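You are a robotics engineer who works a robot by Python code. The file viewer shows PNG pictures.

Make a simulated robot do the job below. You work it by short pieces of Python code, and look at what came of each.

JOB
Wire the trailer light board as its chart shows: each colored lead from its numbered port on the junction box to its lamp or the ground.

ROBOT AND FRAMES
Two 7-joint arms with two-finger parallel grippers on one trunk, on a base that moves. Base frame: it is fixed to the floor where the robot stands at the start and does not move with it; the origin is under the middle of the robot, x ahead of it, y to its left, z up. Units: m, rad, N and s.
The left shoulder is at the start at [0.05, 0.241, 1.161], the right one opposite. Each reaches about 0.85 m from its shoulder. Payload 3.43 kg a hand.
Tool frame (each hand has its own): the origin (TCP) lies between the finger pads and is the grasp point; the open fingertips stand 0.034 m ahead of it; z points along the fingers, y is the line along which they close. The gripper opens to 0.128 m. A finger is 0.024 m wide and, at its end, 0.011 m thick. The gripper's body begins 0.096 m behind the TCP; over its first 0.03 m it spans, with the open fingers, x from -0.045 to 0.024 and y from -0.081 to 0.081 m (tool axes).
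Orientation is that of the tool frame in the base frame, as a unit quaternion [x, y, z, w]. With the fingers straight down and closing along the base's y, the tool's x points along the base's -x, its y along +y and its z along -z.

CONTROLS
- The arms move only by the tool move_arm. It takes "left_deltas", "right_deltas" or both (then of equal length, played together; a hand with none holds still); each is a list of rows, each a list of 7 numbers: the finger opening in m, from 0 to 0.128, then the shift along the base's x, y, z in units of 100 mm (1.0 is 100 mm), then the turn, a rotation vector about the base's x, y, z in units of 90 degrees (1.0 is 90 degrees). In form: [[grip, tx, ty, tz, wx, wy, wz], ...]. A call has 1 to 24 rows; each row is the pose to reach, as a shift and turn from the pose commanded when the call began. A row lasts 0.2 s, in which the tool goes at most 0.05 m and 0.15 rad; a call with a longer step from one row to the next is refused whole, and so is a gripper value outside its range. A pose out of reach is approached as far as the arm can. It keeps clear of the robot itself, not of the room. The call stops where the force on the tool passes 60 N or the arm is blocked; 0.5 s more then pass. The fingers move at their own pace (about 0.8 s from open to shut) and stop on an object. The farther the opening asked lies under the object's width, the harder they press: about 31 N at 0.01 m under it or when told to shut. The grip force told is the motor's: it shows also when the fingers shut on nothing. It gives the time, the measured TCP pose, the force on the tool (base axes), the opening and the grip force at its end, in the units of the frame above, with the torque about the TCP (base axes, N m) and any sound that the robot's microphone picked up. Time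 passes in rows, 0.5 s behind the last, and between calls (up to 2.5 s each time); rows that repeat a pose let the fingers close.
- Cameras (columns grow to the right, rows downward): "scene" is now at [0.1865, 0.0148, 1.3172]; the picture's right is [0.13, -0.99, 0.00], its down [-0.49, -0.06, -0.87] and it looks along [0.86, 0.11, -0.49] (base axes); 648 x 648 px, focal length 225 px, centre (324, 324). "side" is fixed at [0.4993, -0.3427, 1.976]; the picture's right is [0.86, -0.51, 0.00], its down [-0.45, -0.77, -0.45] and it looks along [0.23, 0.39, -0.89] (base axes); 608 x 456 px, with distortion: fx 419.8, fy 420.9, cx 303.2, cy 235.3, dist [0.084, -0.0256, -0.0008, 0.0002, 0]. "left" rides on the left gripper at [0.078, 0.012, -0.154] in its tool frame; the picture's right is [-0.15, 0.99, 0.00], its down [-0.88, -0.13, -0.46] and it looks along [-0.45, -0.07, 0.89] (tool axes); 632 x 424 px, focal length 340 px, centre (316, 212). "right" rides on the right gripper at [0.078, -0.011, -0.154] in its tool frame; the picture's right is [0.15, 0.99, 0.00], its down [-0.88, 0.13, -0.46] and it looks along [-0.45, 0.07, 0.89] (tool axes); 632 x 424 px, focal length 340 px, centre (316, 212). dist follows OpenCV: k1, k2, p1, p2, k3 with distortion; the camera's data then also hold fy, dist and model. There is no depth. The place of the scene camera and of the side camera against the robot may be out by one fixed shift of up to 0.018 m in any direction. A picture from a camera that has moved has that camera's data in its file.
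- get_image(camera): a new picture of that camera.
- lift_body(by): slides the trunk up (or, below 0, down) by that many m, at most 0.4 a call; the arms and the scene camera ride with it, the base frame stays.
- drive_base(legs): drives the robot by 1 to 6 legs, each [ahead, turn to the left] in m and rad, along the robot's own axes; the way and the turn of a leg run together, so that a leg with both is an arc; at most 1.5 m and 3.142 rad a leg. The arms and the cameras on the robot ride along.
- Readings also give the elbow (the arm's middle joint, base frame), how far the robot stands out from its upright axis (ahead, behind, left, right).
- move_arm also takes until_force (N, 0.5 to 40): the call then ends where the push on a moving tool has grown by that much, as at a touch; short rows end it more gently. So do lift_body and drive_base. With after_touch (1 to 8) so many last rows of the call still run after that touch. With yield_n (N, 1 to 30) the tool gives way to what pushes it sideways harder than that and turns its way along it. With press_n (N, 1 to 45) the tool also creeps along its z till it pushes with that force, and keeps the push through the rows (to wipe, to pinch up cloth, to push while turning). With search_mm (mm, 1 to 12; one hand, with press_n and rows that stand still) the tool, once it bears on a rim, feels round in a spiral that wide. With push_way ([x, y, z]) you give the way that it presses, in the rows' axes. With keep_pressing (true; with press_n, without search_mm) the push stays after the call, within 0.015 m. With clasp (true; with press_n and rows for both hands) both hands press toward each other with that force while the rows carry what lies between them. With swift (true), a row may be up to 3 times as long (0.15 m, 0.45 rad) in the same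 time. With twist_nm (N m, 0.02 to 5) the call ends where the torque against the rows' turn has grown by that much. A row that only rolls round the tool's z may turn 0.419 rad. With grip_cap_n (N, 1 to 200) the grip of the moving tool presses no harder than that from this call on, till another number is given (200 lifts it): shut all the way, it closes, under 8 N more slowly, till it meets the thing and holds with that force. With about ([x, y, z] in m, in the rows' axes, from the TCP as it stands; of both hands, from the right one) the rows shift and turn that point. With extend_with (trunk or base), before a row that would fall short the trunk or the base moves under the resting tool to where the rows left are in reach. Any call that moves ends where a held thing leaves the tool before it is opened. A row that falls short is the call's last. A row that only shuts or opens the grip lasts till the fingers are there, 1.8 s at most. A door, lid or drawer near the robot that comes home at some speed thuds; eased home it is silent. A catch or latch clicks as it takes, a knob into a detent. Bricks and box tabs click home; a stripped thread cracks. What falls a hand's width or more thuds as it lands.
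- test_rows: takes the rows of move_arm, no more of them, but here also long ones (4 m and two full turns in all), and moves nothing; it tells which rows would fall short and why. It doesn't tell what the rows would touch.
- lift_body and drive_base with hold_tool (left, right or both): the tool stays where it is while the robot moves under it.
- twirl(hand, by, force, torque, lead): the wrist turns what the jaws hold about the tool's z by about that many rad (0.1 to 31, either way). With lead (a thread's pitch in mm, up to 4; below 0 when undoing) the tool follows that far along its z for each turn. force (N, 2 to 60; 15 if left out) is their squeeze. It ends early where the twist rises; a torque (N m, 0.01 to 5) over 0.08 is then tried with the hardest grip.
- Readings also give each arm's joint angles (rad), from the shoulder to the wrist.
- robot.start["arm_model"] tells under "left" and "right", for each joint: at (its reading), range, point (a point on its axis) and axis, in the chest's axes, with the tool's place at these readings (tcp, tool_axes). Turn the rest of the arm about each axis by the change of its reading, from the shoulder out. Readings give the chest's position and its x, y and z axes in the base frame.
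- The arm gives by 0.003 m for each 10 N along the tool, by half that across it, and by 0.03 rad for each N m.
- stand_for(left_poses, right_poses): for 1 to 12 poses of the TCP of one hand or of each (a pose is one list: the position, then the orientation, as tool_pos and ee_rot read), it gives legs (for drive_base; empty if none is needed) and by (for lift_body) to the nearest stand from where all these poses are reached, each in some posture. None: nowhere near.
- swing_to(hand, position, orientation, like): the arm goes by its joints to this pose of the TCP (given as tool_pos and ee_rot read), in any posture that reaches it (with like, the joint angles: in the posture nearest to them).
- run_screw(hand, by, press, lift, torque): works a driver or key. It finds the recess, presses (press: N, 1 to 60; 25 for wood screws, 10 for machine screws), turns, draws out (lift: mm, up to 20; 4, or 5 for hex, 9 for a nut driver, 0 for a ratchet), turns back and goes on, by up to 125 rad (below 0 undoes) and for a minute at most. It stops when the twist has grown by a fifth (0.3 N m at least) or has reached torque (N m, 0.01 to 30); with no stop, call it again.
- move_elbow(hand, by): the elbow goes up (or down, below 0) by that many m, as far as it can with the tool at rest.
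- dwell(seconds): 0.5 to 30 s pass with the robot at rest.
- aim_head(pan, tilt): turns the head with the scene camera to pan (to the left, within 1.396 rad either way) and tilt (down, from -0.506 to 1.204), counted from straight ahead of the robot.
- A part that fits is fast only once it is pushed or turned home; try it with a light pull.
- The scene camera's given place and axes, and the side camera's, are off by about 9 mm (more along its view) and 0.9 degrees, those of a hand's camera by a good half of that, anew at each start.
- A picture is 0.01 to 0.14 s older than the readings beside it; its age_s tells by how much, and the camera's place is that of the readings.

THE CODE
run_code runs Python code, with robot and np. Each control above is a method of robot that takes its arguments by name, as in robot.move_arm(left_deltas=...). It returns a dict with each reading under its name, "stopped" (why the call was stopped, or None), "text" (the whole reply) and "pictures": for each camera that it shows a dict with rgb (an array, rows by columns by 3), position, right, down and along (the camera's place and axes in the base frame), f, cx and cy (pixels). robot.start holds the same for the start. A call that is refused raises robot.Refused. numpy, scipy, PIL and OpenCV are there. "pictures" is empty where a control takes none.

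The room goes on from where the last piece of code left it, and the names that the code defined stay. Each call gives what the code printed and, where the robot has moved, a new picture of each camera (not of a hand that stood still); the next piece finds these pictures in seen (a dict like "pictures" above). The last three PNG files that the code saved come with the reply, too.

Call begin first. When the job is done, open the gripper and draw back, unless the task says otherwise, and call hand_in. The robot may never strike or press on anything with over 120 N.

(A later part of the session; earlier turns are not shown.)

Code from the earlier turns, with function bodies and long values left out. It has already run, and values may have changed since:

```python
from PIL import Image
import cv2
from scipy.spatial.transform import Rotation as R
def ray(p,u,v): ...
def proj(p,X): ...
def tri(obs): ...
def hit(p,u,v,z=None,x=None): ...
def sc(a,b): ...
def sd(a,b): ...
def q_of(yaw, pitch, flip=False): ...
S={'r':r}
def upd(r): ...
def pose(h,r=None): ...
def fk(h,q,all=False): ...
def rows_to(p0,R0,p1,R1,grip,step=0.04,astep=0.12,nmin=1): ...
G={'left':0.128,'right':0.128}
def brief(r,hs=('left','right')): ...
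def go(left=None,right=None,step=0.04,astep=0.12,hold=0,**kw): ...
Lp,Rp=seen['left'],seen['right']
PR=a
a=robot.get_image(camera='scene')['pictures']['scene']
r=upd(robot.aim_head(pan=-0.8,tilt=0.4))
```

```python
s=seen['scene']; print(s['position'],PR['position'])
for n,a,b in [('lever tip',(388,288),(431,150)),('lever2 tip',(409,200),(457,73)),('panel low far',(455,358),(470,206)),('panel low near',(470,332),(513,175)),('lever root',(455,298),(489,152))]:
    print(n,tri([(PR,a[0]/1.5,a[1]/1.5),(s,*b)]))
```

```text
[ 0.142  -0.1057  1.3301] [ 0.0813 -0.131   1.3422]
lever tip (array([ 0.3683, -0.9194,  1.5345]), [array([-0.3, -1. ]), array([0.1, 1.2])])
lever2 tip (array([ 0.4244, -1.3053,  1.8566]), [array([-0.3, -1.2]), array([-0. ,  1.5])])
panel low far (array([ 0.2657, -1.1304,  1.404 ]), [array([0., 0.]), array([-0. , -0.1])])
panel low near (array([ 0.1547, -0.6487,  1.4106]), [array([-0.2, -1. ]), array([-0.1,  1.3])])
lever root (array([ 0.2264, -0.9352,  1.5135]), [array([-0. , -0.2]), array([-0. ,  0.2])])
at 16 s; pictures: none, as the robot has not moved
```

```python
r=go(left=([0.47,0.14,1.08],q_of(-7,70)),right=([0.45,-0.22,1.08],q_of(-7,70)))
brief(r); print(r['stands out'])
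r=upd(robot.drive_base(legs=[[0,0.126],[0.245,0],[0,0.085]]))
print(r['text'])
r=upd(robot.aim_head(pan=0,tilt=0.75))
```

```text
t=17.5 stopped=None
 left p=[0.4692, 0.1399, 1.0809] F=[-0.3, -0.2, 0.5] w=0.1281 gf=0.0 q=[2.342, 0.824, -1.99, 2.051, -1.361, 1.358, -1.991] el=[0.2739, 0.4247, 1.312]
 right p=[0.4515, -0.2187, 1.0799] F=[-0.5, -0.1, 0.4] w=0.1279 gf=0.0 q=[2.379, 0.639, -2.089, 1.929, -1.29, 1.239, -2.004] el=[0.1839, -0.4393, 1.3445]
[0.498, 0.28, 0.524, 0.482]
time_s: 20.6
left_tool_pos: [0.6736, 0.2336, 1.0806]
left_ee_rot: [-0.044, 0.984, 0.007, 0.173]
left_contact_force: [-0.4, -0.2, 0.7]
left_ft_torque: [-0.01, 0.04, 0.03]
left_grip_width: 0.1281
left_grasp_force: 0.1
left_joint angles: [2.342, 0.829, -1.991, 2.054, -1.363, 1.356, -1.991]
left_elbow: [0.4204, 0.4745, 1.3104]
right_tool_pos: [0.7319, -0.1206, 1.0801]
right_ee_rot: [-0.045, 0.984, 0.009, 0.173]
right_contact_force: [0.6, 0.0, -1.4]
right_ft_torque: [0.02, 0.01, -0.01]
right_grip_width: 0.1279
right_grasp_force: 0.0
right_joint angles: [2.381, 0.644, -2.089, 1.93, -1.292, 1.237, -2.004]
right_elbow: [0.5109, -0.3931, 1.3461]
trunk travel left (down, up): [-0.333, 0.068]
robot x, y, heading: [0.2431, -0.0041, 0.08]
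stands out: [0.498, 0.28, 0.525, 0.482]
chest position: [0.2446, -0.0009, 1.1613]
chest axes: [[0.9965, 0.0831, -0.0001], [-0.0831, 0.9965, -0.0002], [0.0001, 0.0002, 1.0]]
head pan, tilt: [-0.801, 0.4]
stops so far: 1
at 22 s; pictures: scene, right, left, side
```

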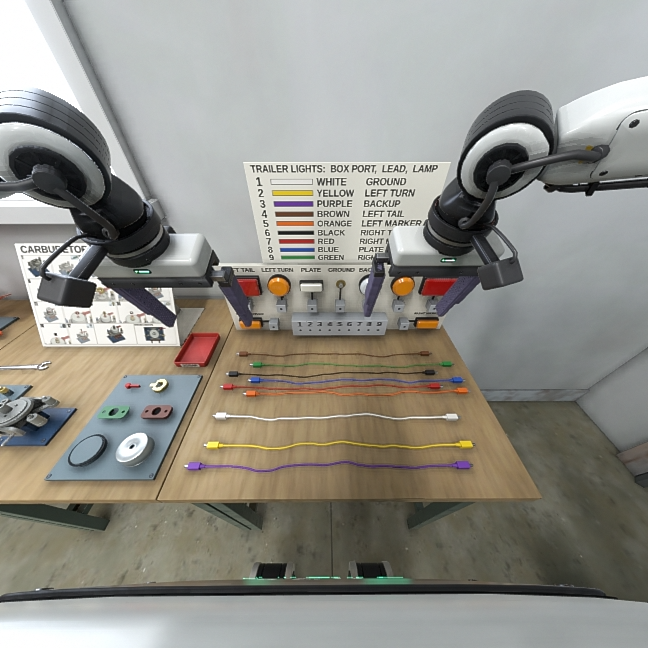

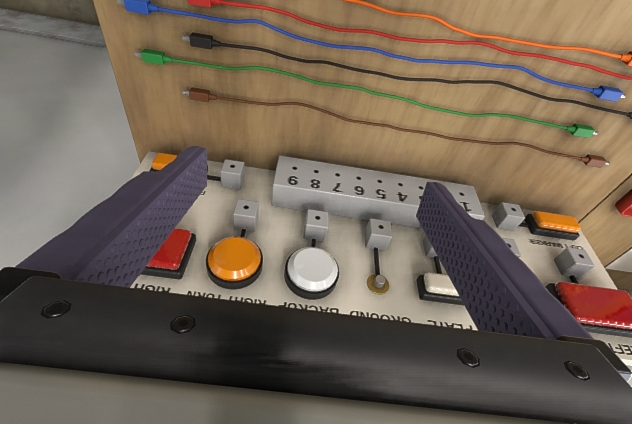

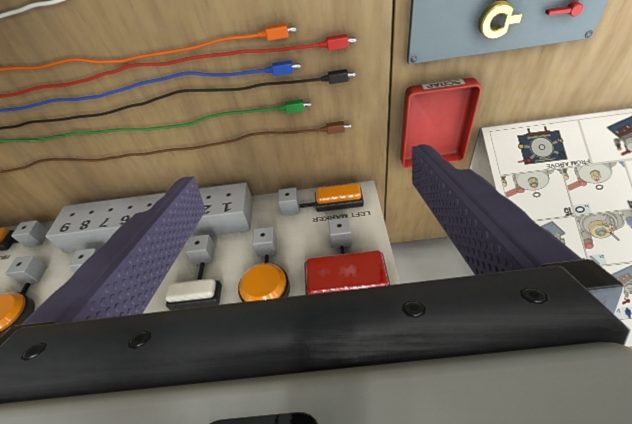

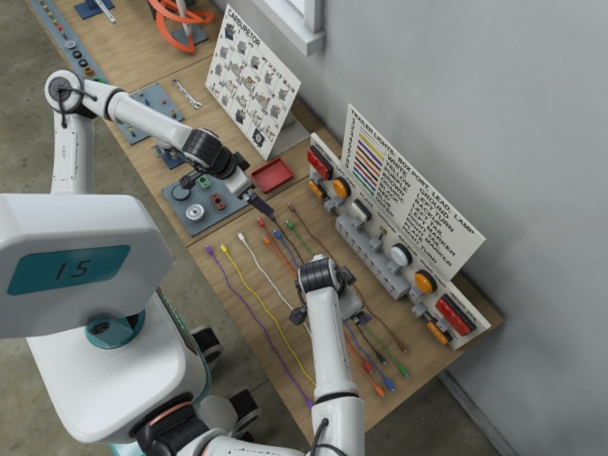

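```python
DB=[]
def snap(h,r=None,tag=''):
    if r is None or h not in r.get('pictures',{}):
        p=robot.get_image(camera=h)['pictures'][h]
    else: p=r['pictures'][h]
    p=dict(p); pp,RR=pose(h); p['tp']=pp; p['tR']=RR; p['h']=h; p['w']=S['r'][h+'_grip_width']; p['tag']=tag; p['q']=S['r'][h+'_joint angles']
    DB.append(p); return p
def reach(h,pos,Rt):
    p,Rr=pose(h); rows=rows_to(p,Rr,pos,Rt,G[h],0.08,0.25)
    return robot.test_rows(**{h+'_deltas':[[float(x) for x in w] for w in rows]})['text']
snap('left');snap('right')
for p in DB:
    A=p['tR'].as_matrix(); print(A.T@(p['position']-p['tp']),A.T@p['right'],A.T@p['down'],A.T@p['along'])
r=go(left=([0.62,0.33,1.08],q_of(5,75)))
for pos,yaw,pit in [([0.78,-0.1,0.96],5,60),([0.80,-0.2,0.92],5,50),([0.80,-0.02,0.92],5,50),([0.78,0.06,0.95],20,60),([0.74,-0.1,0.98],5,85),([0.72,-0.22,0.95],-30,75),([0.72,-0.25,0.93],-85,70),([0.74,-0.1,1.0],-60,90),([0.76,-0.22,0.98],25,70)]:
    t=reach('right',pos,q_of(yaw,pit))
    if 'every row' not in t: print(pos,yaw,pit,t); continue
    r=go(right=(pos,q_of(yaw,pit)),hold=2); brief(r,['right']); snap('right')
    if r['stopped']: break
def sheet(ps,name,cols=3,s=1.0):
    ims=[cv2.resize(p['rgb'] if isinstance(p,dict) else p,None,fx=s,fy=s,interpolation=cv2.INTER_AREA if s<1 else cv2.INTER_CUBIC) for p in ps]
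    while len(ims)%cols: ims.append(np.zeros_like(ims[0]))
    Image.fromarray(np.vstack([np.hstack(ims[i:i+cols]) for i in range(0,len(ims),cols)])).save(name)
sheet(DB[2:],'a.png')
```

```text
[ 0.0771  0.0123 -0.1538] [-0.1452  0.9894 -0.001 ] [-0.8799 -0.1295 -0.4573] [-0.4526 -0.0656  0.8894]
[ 0.079  -0.0111 -0.1543] [0.1428 0.9898 0.0014] [-0.8805  0.1277 -0.4565] [-0.4519  0.0639  0.8898]
t=24.8 stopped=None
 right p=[0.7787, -0.0992, 0.9583] F=[0.2, 0.4, -0.1] w=0.1279 gf=0.0 q=[2.114, 0.555, -2.213, 1.977, -1.834, 0.983, -1.648] el=[0.5663, -0.3635, 1.2918]
t=25.9 stopped=None
 right p=[0.7997, -0.2002, 0.9222] F=[0.5, -0.3, 1.2] w=0.1279 gf=0.1 q=[1.908, 0.941, -2.187, 2.093, -2.337, 0.969, -1.676] el=[0.5227, -0.4606, 1.2152]
t=27.4 stopped=None
 right p=[0.8, -0.0215, 0.9173] F=[-0.6, -0.3, -0.4] w=0.1279 gf=0.1 q=[1.761, 0.386, -1.99, 1.861, -2.243, 1.185, -1.424] el=[0.6108, -0.3146, 1.2097]
t=28.5 stopped=None
 right p=[0.7792, 0.0607, 0.9525] F=[-0.4, -0.5, 0.8] w=0.1279 gf=0.1 q=[1.824, 0.234, -1.881, 1.681, -1.876, 1.114, -1.838] el=[0.6124, -0.2656, 1.2294]
t=30.0 stopped=None
 right p=[0.7423, -0.0989, 0.9785] F=[0.0, 0.5, 0.3] w=0.1279 gf=0.1 q=[1.894, 0.579, -1.834, 1.703, -1.382, 1.41, -2.061] el=[0.5835, -0.368, 1.2436]
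t=31.6 stopped=None
 right p=[0.7166, -0.2207, 0.9509] F=[-0.7, -0.4, 1.1] w=0.1279 gf=0.1 q=[1.96, 0.904, -1.981, 2.037, -1.665, 1.408, -1.426] el=[0.5238, -0.4523, 1.2344]
t=33.9 stopped=None
 right p=[0.722, -0.2497, 0.9295] F=[0.3, -0.6, 1.0] w=0.1279 gf=0.1 q=[1.906, 0.74, -2.042, 1.805, -1.56, 1.583, -0.564] el=[0.5617, -0.4138, 1.2311]
t=35.5 stopped=None
 right p=[0.7408, -0.0998, 0.9999] F=[-0.2, -1.1, 0.1] w=0.1279 gf=0.1 q=[1.885, 0.545, -1.778, 1.599, -1.307, 1.524, -0.993] el=[0.5883, -0.3576, 1.2455]
t=38.6 stopped=None
 right p=[0.7586, -0.2201, 0.9804] F=[0.8, 0.4, -0.5] w=0.1279 gf=0.2 q=[1.831, 1.079, -1.761, 1.95, -1.613, 1.258, -2.608] el=[0.4932, -0.487, 1.2005]
at 39 s; pictures: scene, right, left, side, a.png
```

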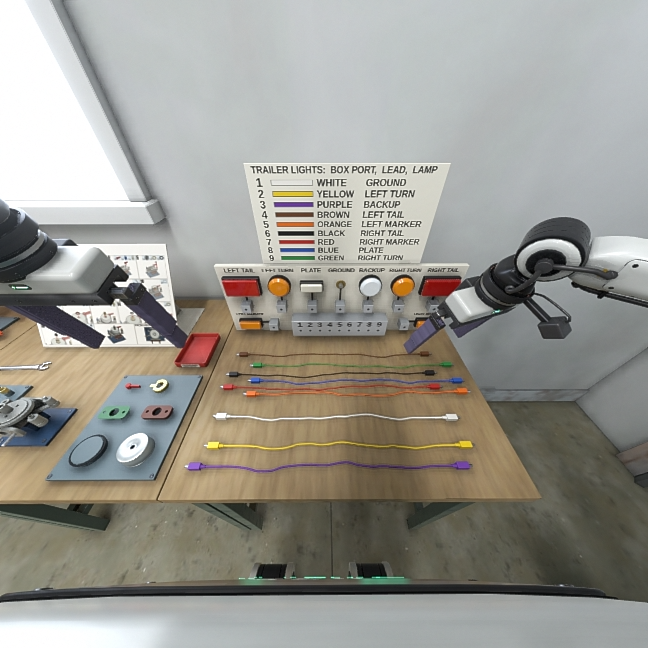

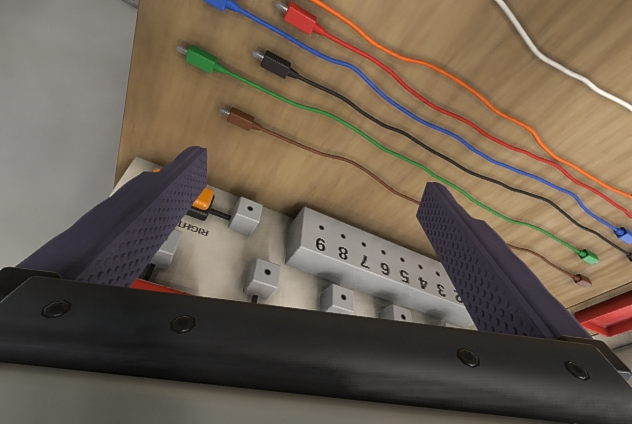

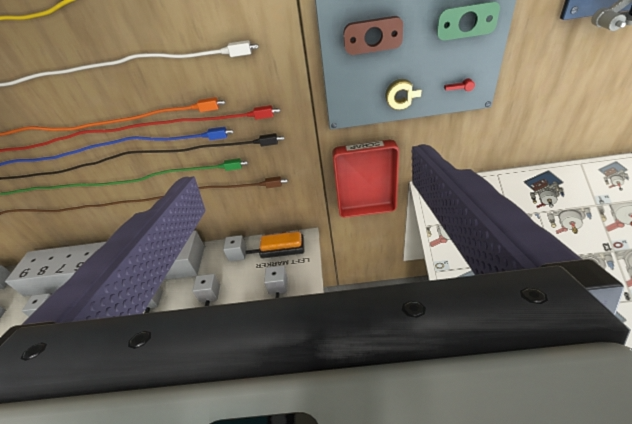

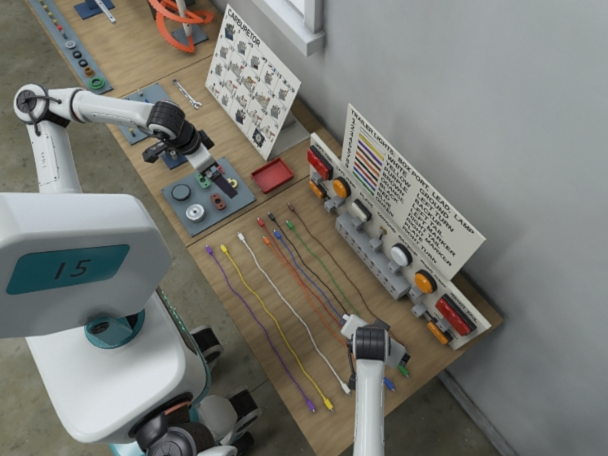

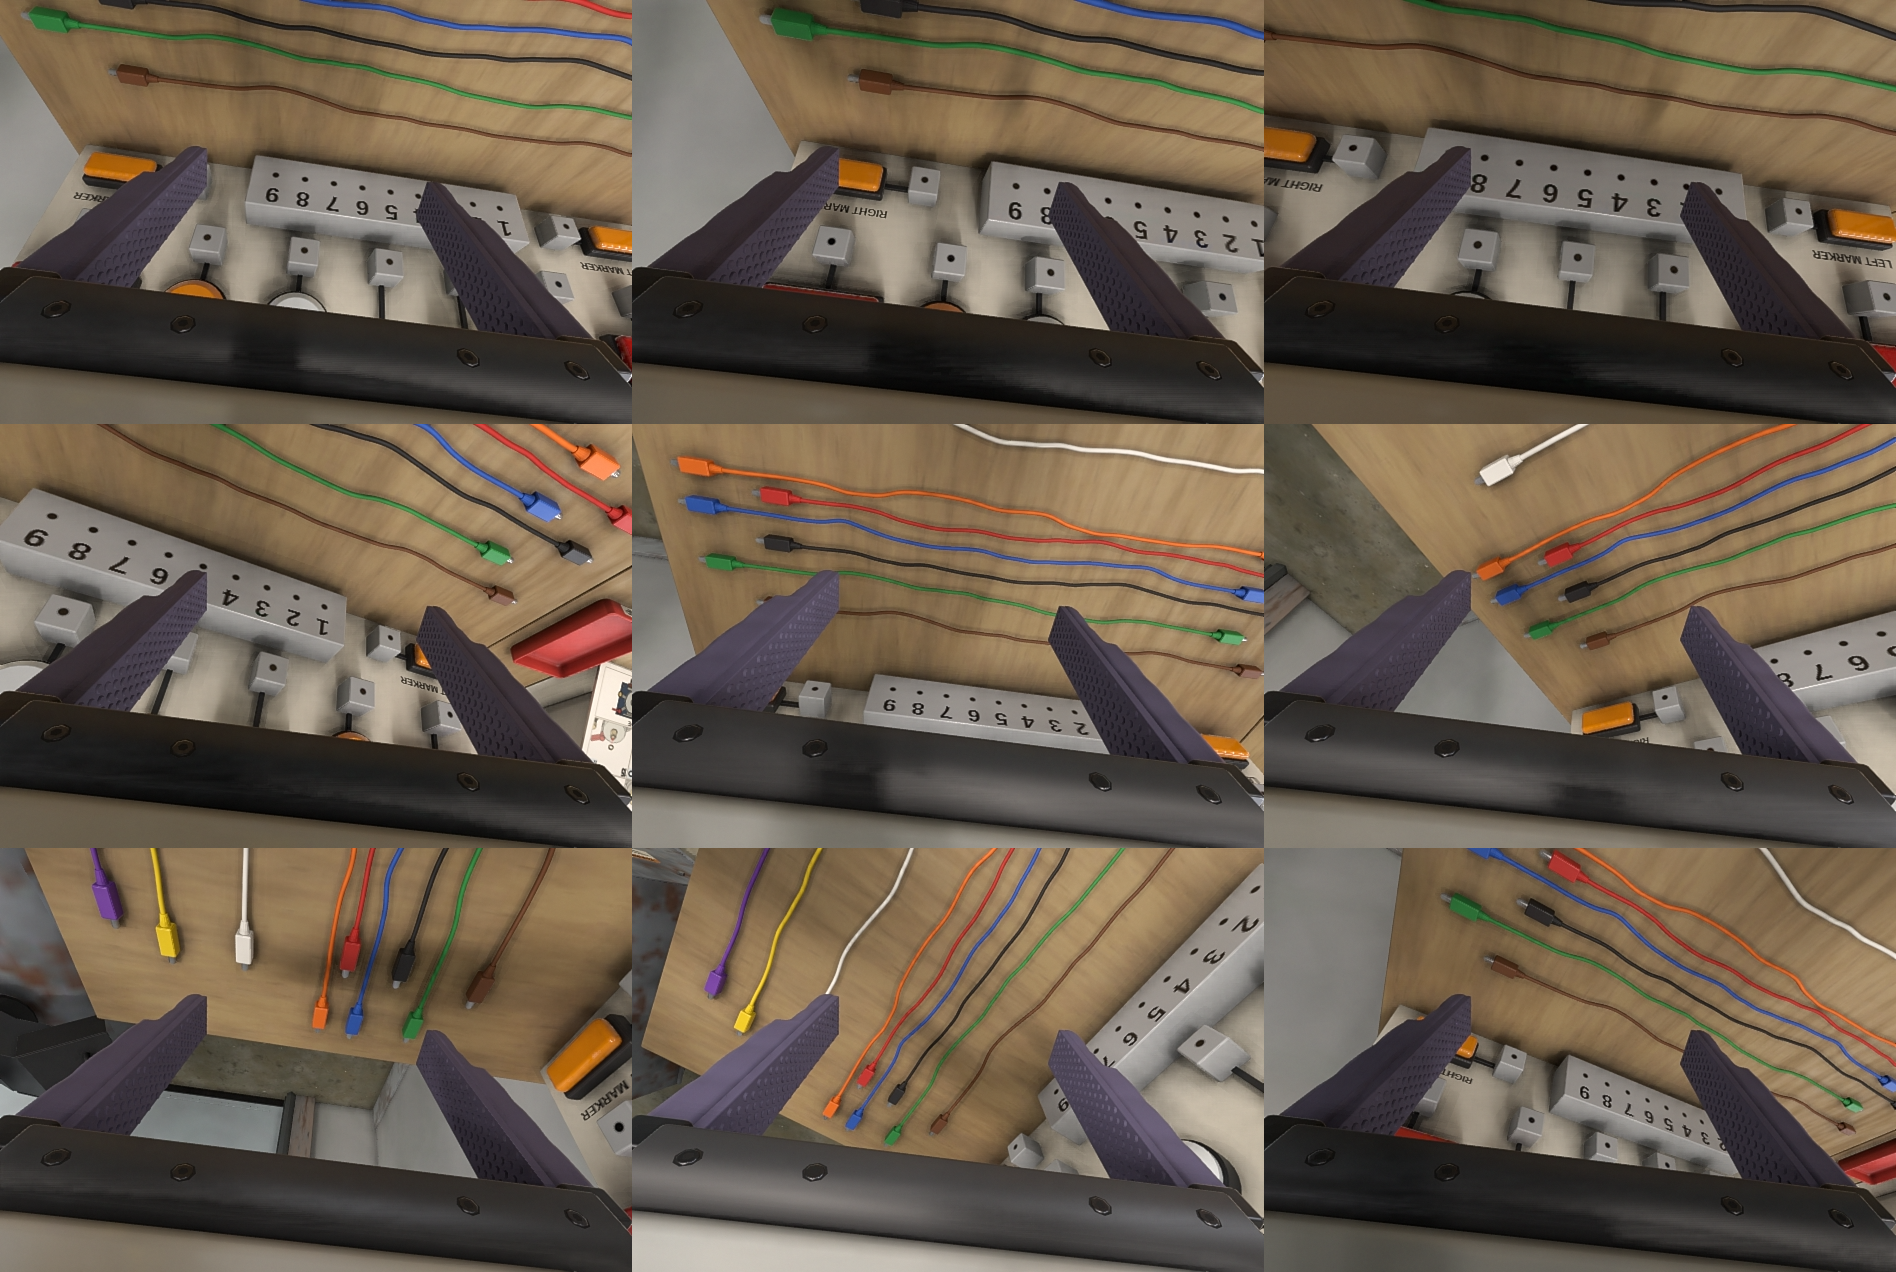

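```python
r=go(right=([0.66,-0.28,1.05],q_of(5,75)))
n0=len(DB)
for pos,yaw,pit in [([0.75,0.22,0.98],-15,70),([0.77,0.22,0.93],5,50),([0.77,0.1,0.96],5,60),([0.79,0.02,0.92],5,50),([0.78,-0.04,0.95],-10,60),([0.72,0.1,0.98],5,85),([0.68,0.22,0.95],40,75),([0.66,0.24,0.93],95,70),([0.70,0.1,1.0],70,90)]:
    t=reach('left',pos,q_of(yaw,pit))
    if 'every row' not in t: print(pos,yaw,pit,t); continue
    r=go(left=(pos,q_of(yaw,pit)),hold=2); brief(r,['left']); snap('left')
    if r['stopped']: break
sheet(DB[n0:],'a.png')
for p in DB:
    A=p['tR'].as_matrix(); print(p['h'],A.T@(p['position']-p['tp']),A.T@p['right'],A.T@p['along'])
```

```text
t=41.4 stopped=None
 left p=[0.7501, 0.2209, 0.9785] F=[0.5, 0.3, -0.5] w=0.1281 gf=0.0 q=[2.032, 0.747, -2.039, 1.841, -1.508, 1.082, -2.424] el=[0.4736, 0.4574, 1.2593]
t=42.8 stopped=None
 left p=[0.7703, 0.2199, 0.9297] F=[-0.2, -0.4, 0.4] w=0.1281 gf=0.1 q=[1.909, 0.7, -2.152, 2.053, -2.283, 1.058, -1.497] el=[0.495, 0.4476, 1.2351]
t=44.2 stopped=None
 left p=[0.7689, 0.0985, 0.9624] F=[0.5, 0.1, -1.2] w=0.1281 gf=0.3 q=[1.936, 0.351, -1.976, 1.812, -1.843, 1.164, -1.595] el=[0.5473, 0.3569, 1.2602]
t=45.3 stopped=None
 left p=[0.7891, 0.0211, 0.9178] F=[-0.3, 0.1, -0.3] w=0.1281 gf=0.0 q=[1.812, 0.061, -2.033, 1.663, -2.115, 1.19, -1.316] el=[0.5736, 0.2719, 1.2264]
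t=46.7 stopped=None
 left p=[0.781, -0.0403, 0.9509] F=[-0.4, -0.2, 0.0] w=0.1281 gf=0.0 q=[1.836, 0.024, -1.895, 1.515, -1.81, 1.101, -1.799] el=[0.5754, 0.2574, 1.2375]
t=48.5 stopped=None
 left p=[0.7202, 0.1002, 0.98] F=[-0.3, -0.9, 0.0] w=0.1281 gf=0.0 q=[1.89, 0.351, -1.82, 1.592, -1.347, 1.405, -1.943] el=[0.5494, 0.354, 1.251]
t=50.3 stopped=None
 left p=[0.6805, 0.2183, 0.9488] F=[0.0, 0.2, -0.4] w=0.1281 gf=0.0 q=[1.979, 0.644, -2.016, 1.99, -1.6, 1.358, -1.215] el=[0.4998, 0.4332, 1.2617]
t=52.4 stopped=None
 left p=[0.6606, 0.2417, 0.9299] F=[-0.3, 0.3, 0.9] w=0.1281 gf=0.0 q=[1.93, 0.52, -2.063, 1.831, -1.456, 1.534, -0.354] el=[0.5247, 0.4073, 1.2549]
t=53.9 stopped=None
 left p=[0.6983, 0.1003, 1.0002] F=[-0.1, 0.1, 0.5] w=0.1281 gf=0.1 q=[1.904, 0.363, -1.782, 1.599, -1.264, 1.475, -0.813] el=[0.5476, 0.3594, 1.2576]
left [ 0.0771  0.0123 -0.1538] [-0.1452  0.9894 -0.001 ] [-0.4526 -0.0656  0.8894]
right [ 0.079  -0.0111 -0.1543] [0.1428 0.9898 0.0014] [-0.4519  0.0639  0.8898]
right [ 0.0778 -0.0123 -0.1555] [ 0.1452  0.9894 -0.0005] [-0.4532  0.0669  0.8889]
right [ 0.0774 -0.0118 -0.1519] [ 0.1456  0.9893 -0.0008] [-0.4509  0.0671  0.8901]
right [ 0.076  -0.012  -0.1565] [0.1443 0.9895 0.0002] [-0.4491  0.0653  0.891 ]
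right [ 0.0782 -0.0112 -0.1546] [ 0.1459  0.9893 -0.0003] [-0.4509  0.0668  0.89  ]
right [ 0.0788 -0.0118 -0.1539] [ 0.146   0.9893 -0.0022] [-0.4518  0.0686  0.8895]
right [ 0.0764 -0.0102 -0.1564] [0.1448 0.9895 0.0001] [-0.4497  0.0657  0.8907]
right [ 0.0767 -0.0118 -0.154 ] [ 0.1455  0.9894 -0.0003] [-0.4484  0.0662  0.8915]
right [ 0.0782 -0.0119 -0.1542] [0.1446 0.9895 0.0003] [-0.4508  0.0655  0.8902]
right [ 0.0781 -0.0125 -0.1533] [ 0.1491  0.9888 -0.0017] [-0.4509  0.0695  0.8898]
left [ 0.0779  0.0108 -0.1542] [-0.1439  0.9896 -0.0009] [-0.4501 -0.0647  0.8906]
left [ 0.0768  0.0132 -0.1548] [-0.1482  0.989   0.0022] [-0.4515 -0.0697  0.8896]
left [ 0.078   0.0129 -0.1525] [-0.1467  0.9892 -0.0014] [-0.4528 -0.0659  0.8891]
left [ 0.0767  0.0114 -0.1536] [-0.1469  0.9891  0.0016] [-0.4508 -0.0684  0.89  ]
left [ 0.0771  0.0126 -0.1552] [-0.1476  0.989   0.0027] [-0.451  -0.0698  0.8897]
left [ 0.0784  0.0126 -0.1533] [-0.1463  0.9892 -0.0009] [-0.4498 -0.0656  0.8906]
left [ 0.0751  0.0113 -0.1549] [-0.1467  0.9891 -0.0019] [-0.4515 -0.0653  0.8899]
left [ 0.0759  0.0115 -0.1556] [-0.146   0.9893  0.0027] [-0.4485 -0.0686  0.8911]
left [ 0.0768  0.0093 -0.1551] [-0.1453  0.9895 -0.001 ] [-0.4499 -0.0652  0.8906]
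at 54 s; pictures: scene, right, left, side, a.png
```

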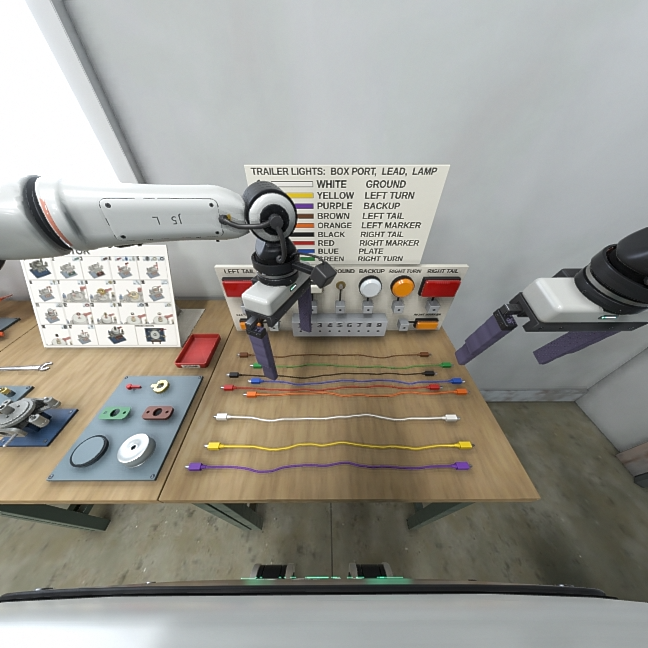

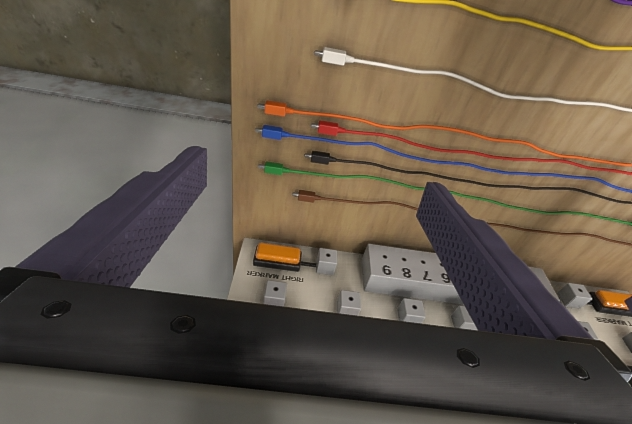

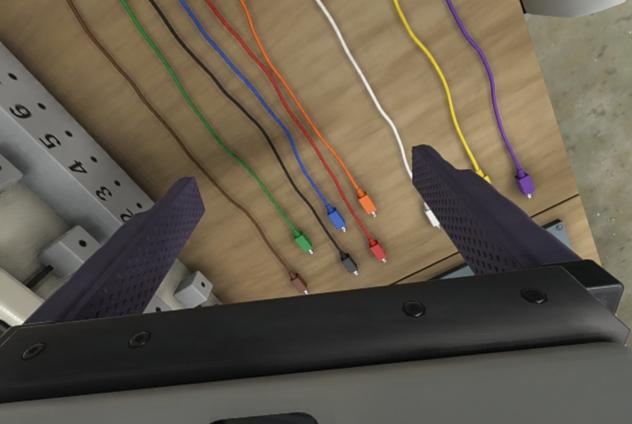

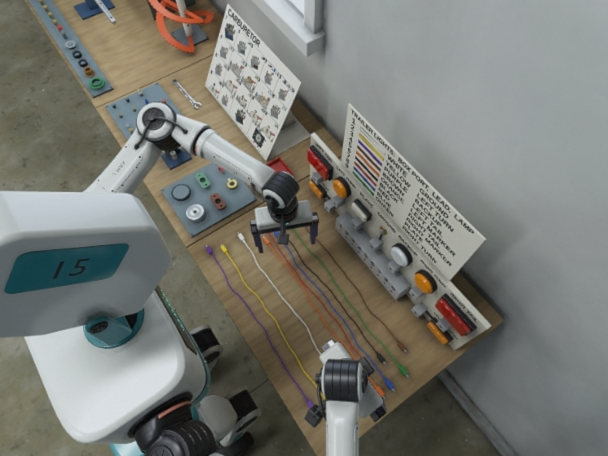

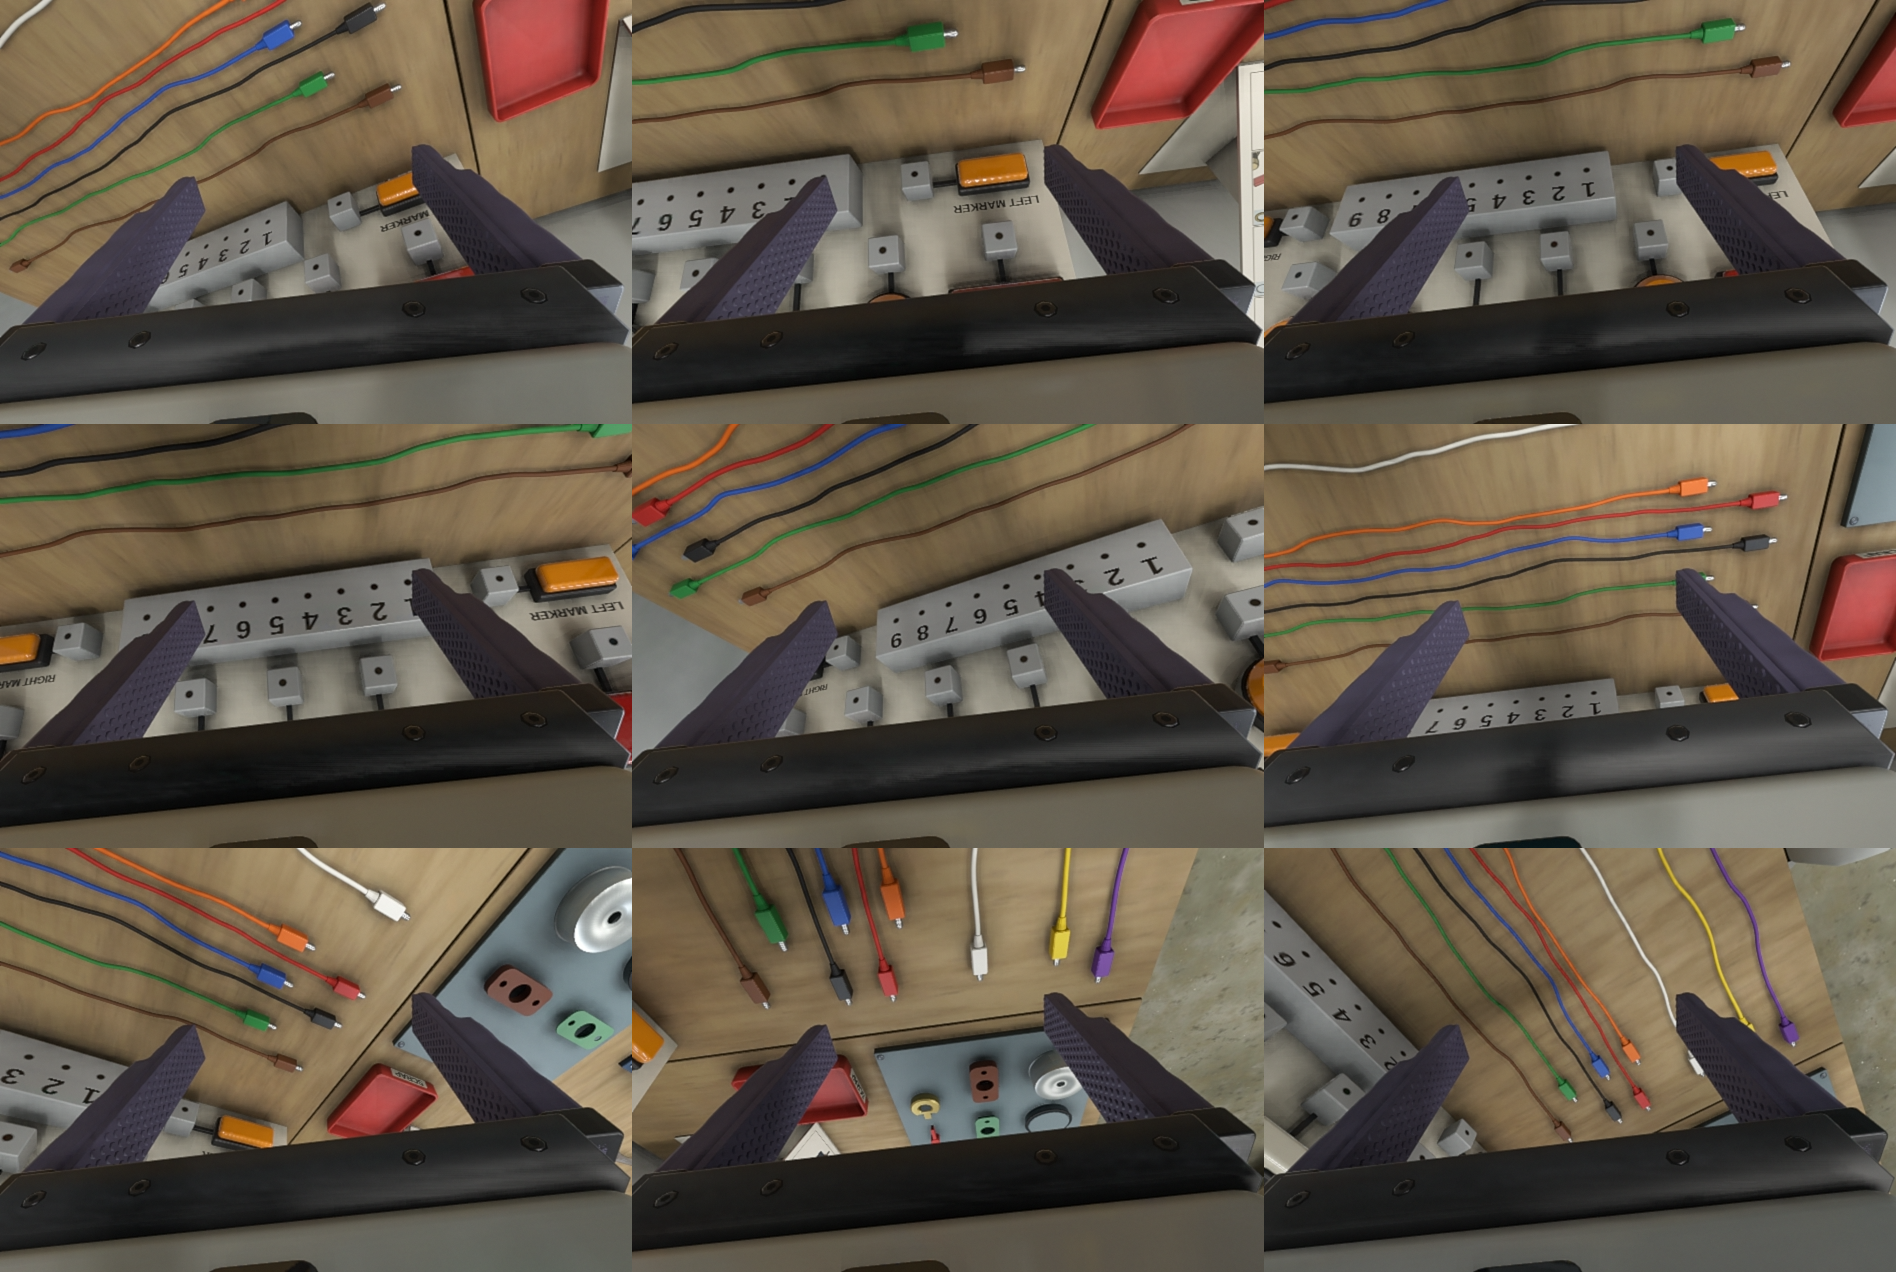

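```python
from scipy.optimize import least_squares
from scipy import ndimage as ndi
def blobs(p):
    g=cv2.cvtColor(p['rgb'],cv2.COLOR_RGB2GRAY).astype(float)
    bg=cv2.morphologyEx(g,cv2.MORPH_CLOSE,cv2.getStructuringElement(cv2.MORPH_ELLIPSE,(15,15)))
    bg=cv2.GaussianBlur(bg,(0,0),1.5)
    d=(bg-g)/np.maximum(bg,1)
    lab,n=ndi.label((d>0.33)&(bg>80)); out=[]
    for i,sl in enumerate(ndi.find_objects(lab)):
        m=lab[sl]==i+1; a=m.sum(); hh,ww=m.shape
        if a<4 or a>130 or max(hh,ww)>14 or a<0.5*hh*ww: continue
        y0,y1,x0,x1=sl[0].start-2,sl[0].stop+2,sl[1].start-2,sl[1].stop+2
        if y0<0 or x0<0 or y1>g.shape[0] or x1>g.shape[1]: continue
        sub=g[y0:y1,x0:x1]; ring=np.r_[sub[0],sub[-1],sub[:,0],sub[:,-1]]; b=np.median(ring)
        if ring.min()<0.72*b: continue
        c=p['rgb'][y0:y1,x0:x1].astype(float); cr=np.median(np.r_[c[0],c[-1]],axis=0)
        if cr.max()-cr.min()>22: continue
        w=np.clip((b-sub)/b-0.08,0,0.55); yy,xx=np.mgrid[y0:y1,x0:x1]
        out.append(((w*xx).sum()/w.sum(),(w*yy).sum()/w.sum(),a))
    return np.array(out).reshape(-1,3)
BL=[blobs(p) for p in DB]
def near(i,u,v):
    b=BL[i]; k=np.argmin(np.hypot(b[:,0]-u,b[:,1]-v)); return (DB[i],b[k,0],b[k,1])
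H={}
H['9']=tri([near(2,275,175),near(3,1016-632,186),near(5,51,516-424),near(10,1608-1264-0,0+1078-848)][:3])
H['1']=tri([near(4,1719-1264,191),near(5,324,607-424),near(2,497,207)])
H['RM']=tri([near(3,924-632,180),near(4,1353-1264,148),near(6,815-632,688-424)])
H['LM']=tri([near(4,1799-1264,212),near(5,389,637-424),near(2,566,227)])
H['RTAIL']=tri([near(3,831-632,241),near(8,619,1127-848)])
H['RTURN']=tri([near(2,207,237),near(3,950-632,258)])
H['BACK']=tri([near(2,303,250),near(3,1044-632,274),near(4,1478-1264,245)])
H['GND']=tri([near(2,389,262),near(4,1577-1264,257),near(5,63,612-424)][:2])
H['PLATE']=tri([near(4,1673-1264,270),near(5,272,668-424)])
H['LTURN']=tri([near(4,1886-1264,297),near(5,361,694-424)])
H['LTAIL']=tri([near(12,998-632,236),near(11,418,233)])
for k,v in H.items(): print(k,v)
```

```text
code13:20: RuntimeWarning: invalid value encountered in scalar divide
  out.append(((w*xx).sum()/w.sum(),(w*yy).sum()/w.sum(),a))
9 (array([ 0.9089, -0.1222,  0.8367]), [array([-0.3, -0.9]), array([ 0.6, -0.7]), array([-0.6,  1.9])])
1 (array([0.8328, 0.0609, 0.8838]), [array([42.3, 18.4]), array([-33.7, -15.4]), array([-2.8, -5.1])])
RM (array([ 0.9268, -0.2061,  0.8385]), [array([-0.2, -0.4]), array([-0.3,  0.4]), array([0.4, 0. ])])
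LM (array([0.8921, 0.1988, 0.844 ]), [array([0.3, 0.3]), array([-0.5,  1.1]), array([ 0. , -1.4])])
RTAIL (array([ 0.937 , -0.2771,  0.9096]), [array([-1.3,  1.4]), array([-0.2, -2.3])])
RTURN (array([ 0.9271, -0.1736,  0.9098]), [array([ 0., -0.]), array([-0.,  0.])])
BACK (array([ 0.9188, -0.0845,  0.9111]), [array([-0.6, -0.5]), array([0.2, 0.1]), array([0.5, 0.5])])
GND (array([ 0.9116, -0.0029,  0.9123]), [array([-0.4, -0.6]), array([0.4, 0.7])])
PLATE (array([0.9017, 0.0773, 0.9131]), [array([ 0.8, -0.5]), array([-0.8,  0.4])])
LTURN (array([0.7612, 0.0884, 0.9679]), [array([-25.4,  32.4]), array([ 19.2, -27.2])])
LTAIL (array([nan, nan, nan]), [array([nan, nan]), array([nan, nan])])
at 54 s; pictures: none, as the robot has not moved
```

```python
BL=[b[~np.isnan(b).any(1)] for b in BL]
X={k:v[0] for k,v in H.items()}
vv=np.array([-0.088,0.996,0])
for i in range(1,10): X[str(i)]=H['9'][0]+vv*0.03*(9-i)+[0,0,0.002]
X['LTURN']=X['GND']+vv*0.170; X['LTAIL']=X['GND']+vv*0.273
names=[str(i) for i in range(1,10)]+['LM','RM','LTAIL','LTURN','PLATE','GND','BACK','RTURN','RTAIL']
CAL={'left':np.zeros(6),'right':np.zeros(6)}
def camR(p): 
    M=np.c_[p['right'],p['down'],p['along']]; U,_,Vt=np.linalg.svd(M); return U@Vt
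def cal(p,c=None):
    c=CAL[p['h']] if c is None else c
    M=camR(p); M2=M@R.from_rotvec(c[3:6]).as_matrix()
    q=dict(p); q['position']=np.array(p['position'])+M@c[:3]; q['right'],q['down'],q['along']=M2.T; return q
def match(th):
    obs=[]
    for i,p in enumerate(DB):
        pc=cal(p)
        for j,n in enumerate(names):
            if (X[n]-pc['position'])@pc['along']<0.05: continue
            uv=proj(pc,X[n]); b=BL[i]
            if len(b)==0: continue
            d=np.hypot(b[:,0]-uv[0],b[:,1]-uv[1]); k=np.argmin(d)
            if d[k]<th: obs.append((i,j,b[k,0],b[k,1]))
    return obs
def ba(obs):
    def res(x):
        cs={'left':x[:6],'right':x[6:12]}; Xs=x[12:].reshape(-1,3)
        pcs=[cal(p,cs[p['h']]) for p in DB]
        e=[proj(pcs[i],Xs[j])-[u,v] for i,j,u,v in obs]
        return np.r_[np.ravel(e),x[:3]/0.02,x[6:9]/0.02,x[3:6]/0.03,x[9:12]/0.03]
    x0=np.r_[CAL['left'],CAL['right'],np.ravel([X[n] for n in names])]
    s=least_squares(res,x0,loss='soft_l1',f_scale=0.5,x_scale=0.001)
    CAL['left'],CAL['right']=s.x[:6],s.x[6:12]
    for j,n in enumerate(names): X[n]=s.x[12+3*j:15+3*j]
    e=s.fun[:2*len(obs)].reshape(-1,2); return e,s
for th in (9,5,2.5):
    obs=match(th); e,s=ba(obs); print(th,len(obs),np.sqrt((e**2).mean()),CAL)
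for i in range(len(DB)):
    m=[k for k,o in enumerate(obs) if o[0]==i]
    if m: print(i,DB[i]['h'],len(m),e[m].mean(0),e[m].std(0))
for n in names: print(n,X[n],sum(o[1]==names.index(n) for o in obs))
```

```text
9 163 0.7261857819077798 {'left': array([ 0.0042,  0.0061, -0.0041,  0.0012,  0.0123,  0.0017]), 'right': array([ 0.0004,  0.0018, -0.0005, -0.0011, -0.001 , -0.0086])}
5 191 0.6157174258331884 {'left': array([ 0.0048,  0.0037, -0.0034, -0.0029,  0.0127,  0.0005]), 'right': array([ 0.0011,  0.0009,  0.0001, -0.0025, -0.0015, -0.0093])}
2.5 188 0.5773192968059645 {'left': array([ 0.0048,  0.0039, -0.0033, -0.0021,  0.0127,  0.0004]), 'right': array([ 0.001 ,  0.0009,  0.0001, -0.0024, -0.0013, -0.0092])}
0 left 13 [-0.116 -0.43 ] [0.1742 0.0709]
1 right 13 [ 0.2104 -0.156 ] [0.0707 0.1213]
2 right 12 [-0.4363 -0.813 ] [0.2008 0.1331]
3 right 13 [-0.0531  0.3472] [0.2478 0.1714]
4 right 12 [ 0.7051 -0.4697] [0.3968 0.2549]
5 right 12 [-0.0346  0.5026] [0.1273 0.1759]
6 right 9 [-0.1724  0.1031] [0.0737 0.1308]
7 right 3 [-1.5339 -1.1508] [0.6346 0.1653]
8 right 1 [ 0.0295 -1.0157] [0. 0.]
9 right 9 [ 0.3569 -0.0232] [0.0998 0.1109]
10 right 10 [-0.3204  1.0771] [0.0929 0.1031]
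11 left 9 [0.2867 0.5801] [0.1423 0.1702]
12 left 11 [-0.0934 -0.0278] [0.2619 0.3419]
13 left 14 [-0.6409  0.4377] [0.2773 0.1867]
14 left 13 [0.2895 0.3084] [0.0794 0.2443]
15 left 15 [-0.1252 -0.7791] [0.2438 0.1552]
16 left 6 [-0.1572  2.2462] [0.0639 0.1055]
17 left 5 [ 0.2432 -0.2781] [0.1731 0.0596]
19 left 8 [ 0.5029 -0.2286] [0.1658 0.1928]
1 [0.8915 0.1178 0.8381] 11
2 [0.8939 0.0878 0.838 ] 14
3 [0.8964 0.0578 0.8378] 14
4 [0.8989 0.0278 0.8378] 14
5 [ 0.9012 -0.0021  0.8379] 14
6 [ 0.9036 -0.032   0.8382] 14
7 [ 0.906  -0.0618  0.8382] 13
8 [ 0.9086 -0.0918  0.8378] 10
9 [ 0.9109 -0.1217  0.8376] 11
LM [0.8964 0.2034 0.8407] 13
RM [ 0.9294 -0.2054  0.84  ] 11
LTAIL [0.8908 0.2731 0.9129] 6
LTURN [0.8987 0.1705 0.9129] 7
PLATE [0.9072 0.0807 0.9118] 10
GND [ 0.9129 -0.0012  0.9124] 8
BACK [ 0.9197 -0.0831  0.912 ] 9
RTURN [ 0.9274 -0.1725  0.9115] 7
RTAIL [ 0.9345 -0.2748  0.9119] 2
at 54 s; pictures: none, as the robot has not moved
```

```python
NOM={'left':(np.array([0.0775,0.0118,-0.1542]),None),'right':(np.array([0.0777,-0.0117,-0.1542]),None)}
for h in NOM:
    ps=[p for p in DB if p['h']==h]
    Rm=R.from_matrix([p['tR'].as_matrix().T@camR(p) for p in ps]).mean().as_matrix()
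    tm=np.mean([p['tR'].as_matrix().T@(p['position']-p['tp']) for p in ps],0)
    NOM[h]=(tm,Rm); print(h,tm,Rm.T)
def tool_from_cam(p):
    tm,Rm=NOM[p['h']]; A=camR(p)@Rm.T; return np.array(p['position'])-A@tm,A
def mkcam(h,t,A,c=None):
    c=CAL[h] if c is None else c
    tm,Rm=NOM[h]; M=A@Rm; M2=M@R.from_rotvec(c[3:6]).as_matrix()
    return dict(position=t+A@tm+M@c[:3],right=M2[:,0],down=M2[:,1],along=M2[:,2],f=339.9,cx=316.,cy=212.,h=h)
# compare both sources
for src in ('cam','read','avg'):
    def tp(p):
        a=tool_from_cam(p); b=(p['tp'],p['tR'].as_matrix())
        if src=='cam': return a
        if src=='read': return b
        return (a[0]+b[0])/2,R.from_matrix([a[1],b[1]]).mean().as_matrix()
    TP=[tp(p) for p in DB]
    def res(x):
        cs={'left':x[:6],'right':x[6:12]}; Xs=x[12:].reshape(-1,3)
        pcs=[mkcam(p['h'],*t,cs[p['h']]) for p,t in zip(DB,TP)]
        e=[proj(pcs[i],Xs[j])-[u,v] for i,j,u,v in obs]
        return np.r_[np.ravel(e),x[:3]/0.02,x[6:9]/0.02,x[3:6]/0.03,x[9:12]/0.03]
    s=least_squares(res,np.r_[CAL['left'],CAL['right'],np.ravel([X[n] for n in names])],x_scale=0.001)
    print(src,np.sqrt((s.fun[:-12]**2).mean()),s.x[:12])
for p in DB:
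    a=tool_from_cam(p); print(p['h'],a[0],p['tp'],(R.from_matrix(a[1])*p['tR'].inv()).as_rotvec())
```

```text
left [ 0.077   0.0118 -0.1543] [[-0.1463  0.9892  0.0002]
 [-0.8805 -0.1301 -0.4558]
 [-0.4508 -0.0669  0.8901]]
right [ 0.0777 -0.0117 -0.1545] [[ 0.1454  0.9894 -0.0004]
 [-0.8807  0.1292 -0.4557]
 [-0.4508  0.0666  0.8902]]
cam 0.5648919103862338 [ 0.0046  0.0036 -0.0038 -0.0039  0.0131  0.0006  0.0012  0.0008 -0.0001 -0.0033 -0.0019 -0.0097]
read 0.5227223517418059 [ 0.0037  0.0043 -0.0024  0.0027  0.0143 -0.0028  0.0011  0.0012  0.0013  0.0006 -0.002  -0.0109]
avg 0.3393708936895605 [ 0.0042  0.0039 -0.0031 -0.0006  0.0137 -0.0011  0.0011  0.001   0.0006 -0.0014 -0.0019 -0.0103]
left [0.6737 0.2343 1.0805] [0.6735 0.2335 1.0807] [ 0.0006 -0.0018  0.0013]
right [ 0.7308 -0.1207  1.0798] [ 0.7319 -0.1207  1.0802] [-0.0006 -0.0012 -0.003 ]
right [ 0.7784 -0.0998  0.9595] [ 0.7787 -0.0992  0.9583] [ 0.0008 -0.0027  0.0001]
right [ 0.8016 -0.2001  0.9205] [ 0.7997 -0.2002  0.9222] [ 0.0002 -0.0001  0.0005]
right [ 0.7999 -0.0221  0.9196] [ 0.8    -0.0215  0.9173] [-0.0002  0.0019 -0.0013]
right [0.7786 0.061  0.9524] [0.7792 0.0607 0.9525] [-0.0001 -0.0003  0.0004]
right [ 0.7413 -0.0988  0.978 ] [ 0.7423 -0.0989  0.9785] [ 0.0021 -0.001   0.0008]
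right [ 0.7177 -0.2198  0.9529] [ 0.7166 -0.2207  0.9509] [ 0.0002  0.0013 -0.0008]
right [ 0.7219 -0.2504  0.929 ] [ 0.722  -0.2497  0.9295] [ 0.0027  0.0007 -0.0001]
right [ 0.7402 -0.0996  0.9996] [ 0.7408 -0.0998  0.9999] [-0.0004  0.0006 -0.0008]
right [ 0.7587 -0.2204  0.9792] [ 0.7586 -0.2201  0.9804] [ 0.0002 -0.0004  0.004 ]
left [0.7491 0.2205 0.9779] [0.7501 0.2209 0.9785] [0.0006 0.0009 0.0026]
left [0.77   0.2208 0.9303] [0.7703 0.2199 0.9297] [-0.0003 -0.0009 -0.0029]
left [0.769  0.0998 0.9607] [0.7689 0.0985 0.9624] [ 0.0014 -0.0022  0.0004]
left [0.7898 0.0206 0.9174] [0.7891 0.0211 0.9178] [-0.0007  0.     -0.0014]
left [ 0.7805 -0.0399  0.9517] [ 0.781  -0.0403  0.9509] [-0.0015  0.     -0.0025]
left [0.7186 0.1011 0.9787] [0.7202 0.1002 0.98  ] [0.0013 0.0013 0.0002]
left [0.682  0.2193 0.9499] [0.6805 0.2183 0.9488] [0.0021 0.0008 0.0001]
left [0.6612 0.242  0.9312] [0.6606 0.2417 0.9299] [-0.0024 -0.0023 -0.0004]
left [0.7003 0.0996 1.0009] [0.6983 0.1003 1.0002] [-0.0005  0.0017  0.001 ]
at 54 s; pictures: none, as the robot has not moved
```

```python
def tool_avg(p):
    a=tool_from_cam(p); b=(p['tp'],p['tR'].as_matrix())
    return (a[0]+b[0])/2,R.from_matrix([a[1],b[1]]).mean().as_matrix()
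TP=[tool_avg(p) for p in DB]; N=len(DB)
O=np.array(obs); Oi=O[:,0].astype(int); Oj=O[:,1].astype(int)
def res(x):
    cs={'left':x[:6],'right':x[6:12]}; Xs=x[12:66].reshape(-1,3); D=x[66:].reshape(-1,6)
    pcs=[mkcam(p['h'],t[0]+d[:3],R.from_rotvec(d[3:]).as_matrix()@t[1],cs[p['h']]) for p,t,d in zip(DB,TP,D)]
    C=np.array([c['position'] for c in pcs]); M=np.array([[c['right'],c['down'],c['along']] for c in pcs])
    Y=np.einsum('nij,nj->ni',M[Oi],Xs[Oj]-C[Oi]); e=Y[:,:2]/Y[:,2:]*339.9+[316+PP[0],212+PP[1]]-O[:,2:]
    return np.r_[e.ravel()/0.12,(D[:,:3]/0.00045).ravel(),(D[:,3:]/0.0008).ravel(),x[:3]/0.004,x[6:9]/0.004,x[3:6]/0.008,x[9:12]/0.008]
PP=[-0.5,-0.5]
PP=[0,0]
s=least_squares(res,np.r_[CAL['left'],CAL['right'],np.ravel([X[n] for n in names]),np.zeros(6*N)],x_scale=0.001,loss='soft_l1',f_scale=2)
print('rms px',np.sqrt((s.fun[:2*len(obs)]**2).mean())*0.12, s.x[:12]); 
cov=np.linalg.inv(s.jac.T@s.jac); print('sd',np.sqrt(np.diag(cov))[:15])
CAL['left'],CAL['right']=s.x[:6],s.x[6:12]
for j,n in enumerate(names): X[n]=s.x[12+3*j:15+3*j]
DD=s.x[66:].reshape(-1,6)
CAMS=[mkcam(p['h'],t[0]+d[:3],R.from_rotvec(d[3:]).as_matrix()@t[1]) for p,t,d in zip(DB,TP,DD)]
d=(X['1']+X['2']+X['LM']+X['LTURN'])-(X['9']+X['8']+X['RM']+X['RTURN']); YAW=np.degrees(np.arctan2(-d[0],d[1])); print('yaw',YAW,'roll',d[2]/np.linalg.norm(d))
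RB=R.from_euler('z',YAW,degrees=True).as_matrix(); OB=np.mean([X[str(i)] for i in range(1,10)],0); OB0=np.array([OB[0],OB[1],0])
def toB(p): return (np.array(p)-OB0)@RB
def frB(b): return OB0+np.array(b)@RB.T
for n in names: print(n,toB(X[n])*1000)
def crop(p,u,v,w=60,h=45,s=8):
    im=p['rgb'] if isinstance(p,dict) else p
    M=np.array([[s,0,-(u-w)*s],[0,s,-(v-h)*s]],float)
    return cv2.warpAffine(im,M,(int(2*w*s),int(2*h*s)),flags=cv2.INTER_CUBIC)
sheet([crop(DB[12],300,40,40,30),crop(DB[3],160,30,40,30),crop(DB[8],245,95,40,30),crop(DB[18],348,105,40,30),crop(DB[3],250,80,40,30),crop(DB[12],365,70,40,30)],'a.png')
```

```text
rms px 0.09247987528125742 [ 0.0052  0.0036 -0.003  -0.0013  0.0124 -0.0025  0.002   0.0008  0.0004 -0.0021 -0.003  -0.0107]
sd [0.0004 0.0005 0.0005 0.0009 0.0008 0.0009 0.0004 0.0005 0.0005 0.0008 0.0009 0.0008 0.0003 0.0003 0.0006]
yaw 4.697237209106629 roll -6.809789781424367e-05
1 [ -0.0221 119.9902 837.8068]
2 [  0.0013  89.9855 837.7754]
3 [  0.013   59.9958 837.7849]
4 [  0.0251  29.9954 837.7925]
5 [ -0.017   -0.013  837.8243]
6 [  0.0134 -29.9912 837.8226]
7 [ -0.0296 -59.9943 837.812 ]
8 [  0.001  -89.9786 837.828 ]
9 [   0.0148 -119.9898  837.7951]
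LM [ 11.9799 204.9565 839.8178]
RM [  11.9514 -205.0158  839.8315]
LTAIL [ 11.9791 275.0504 911.8852]
LTURN [ 11.9649 172.0487 911.8405]
PLATE [ 12.162   82.0848 911.754 ]
GND [ 11.9378   0.048  911.869 ]
BACK [ 12.0105 -81.9802 911.8392]
RTURN [  11.9568 -171.9207  911.8658]
RTAIL [  11.5566 -274.7476  911.9554]
at 54 s; pictures: a.png
```

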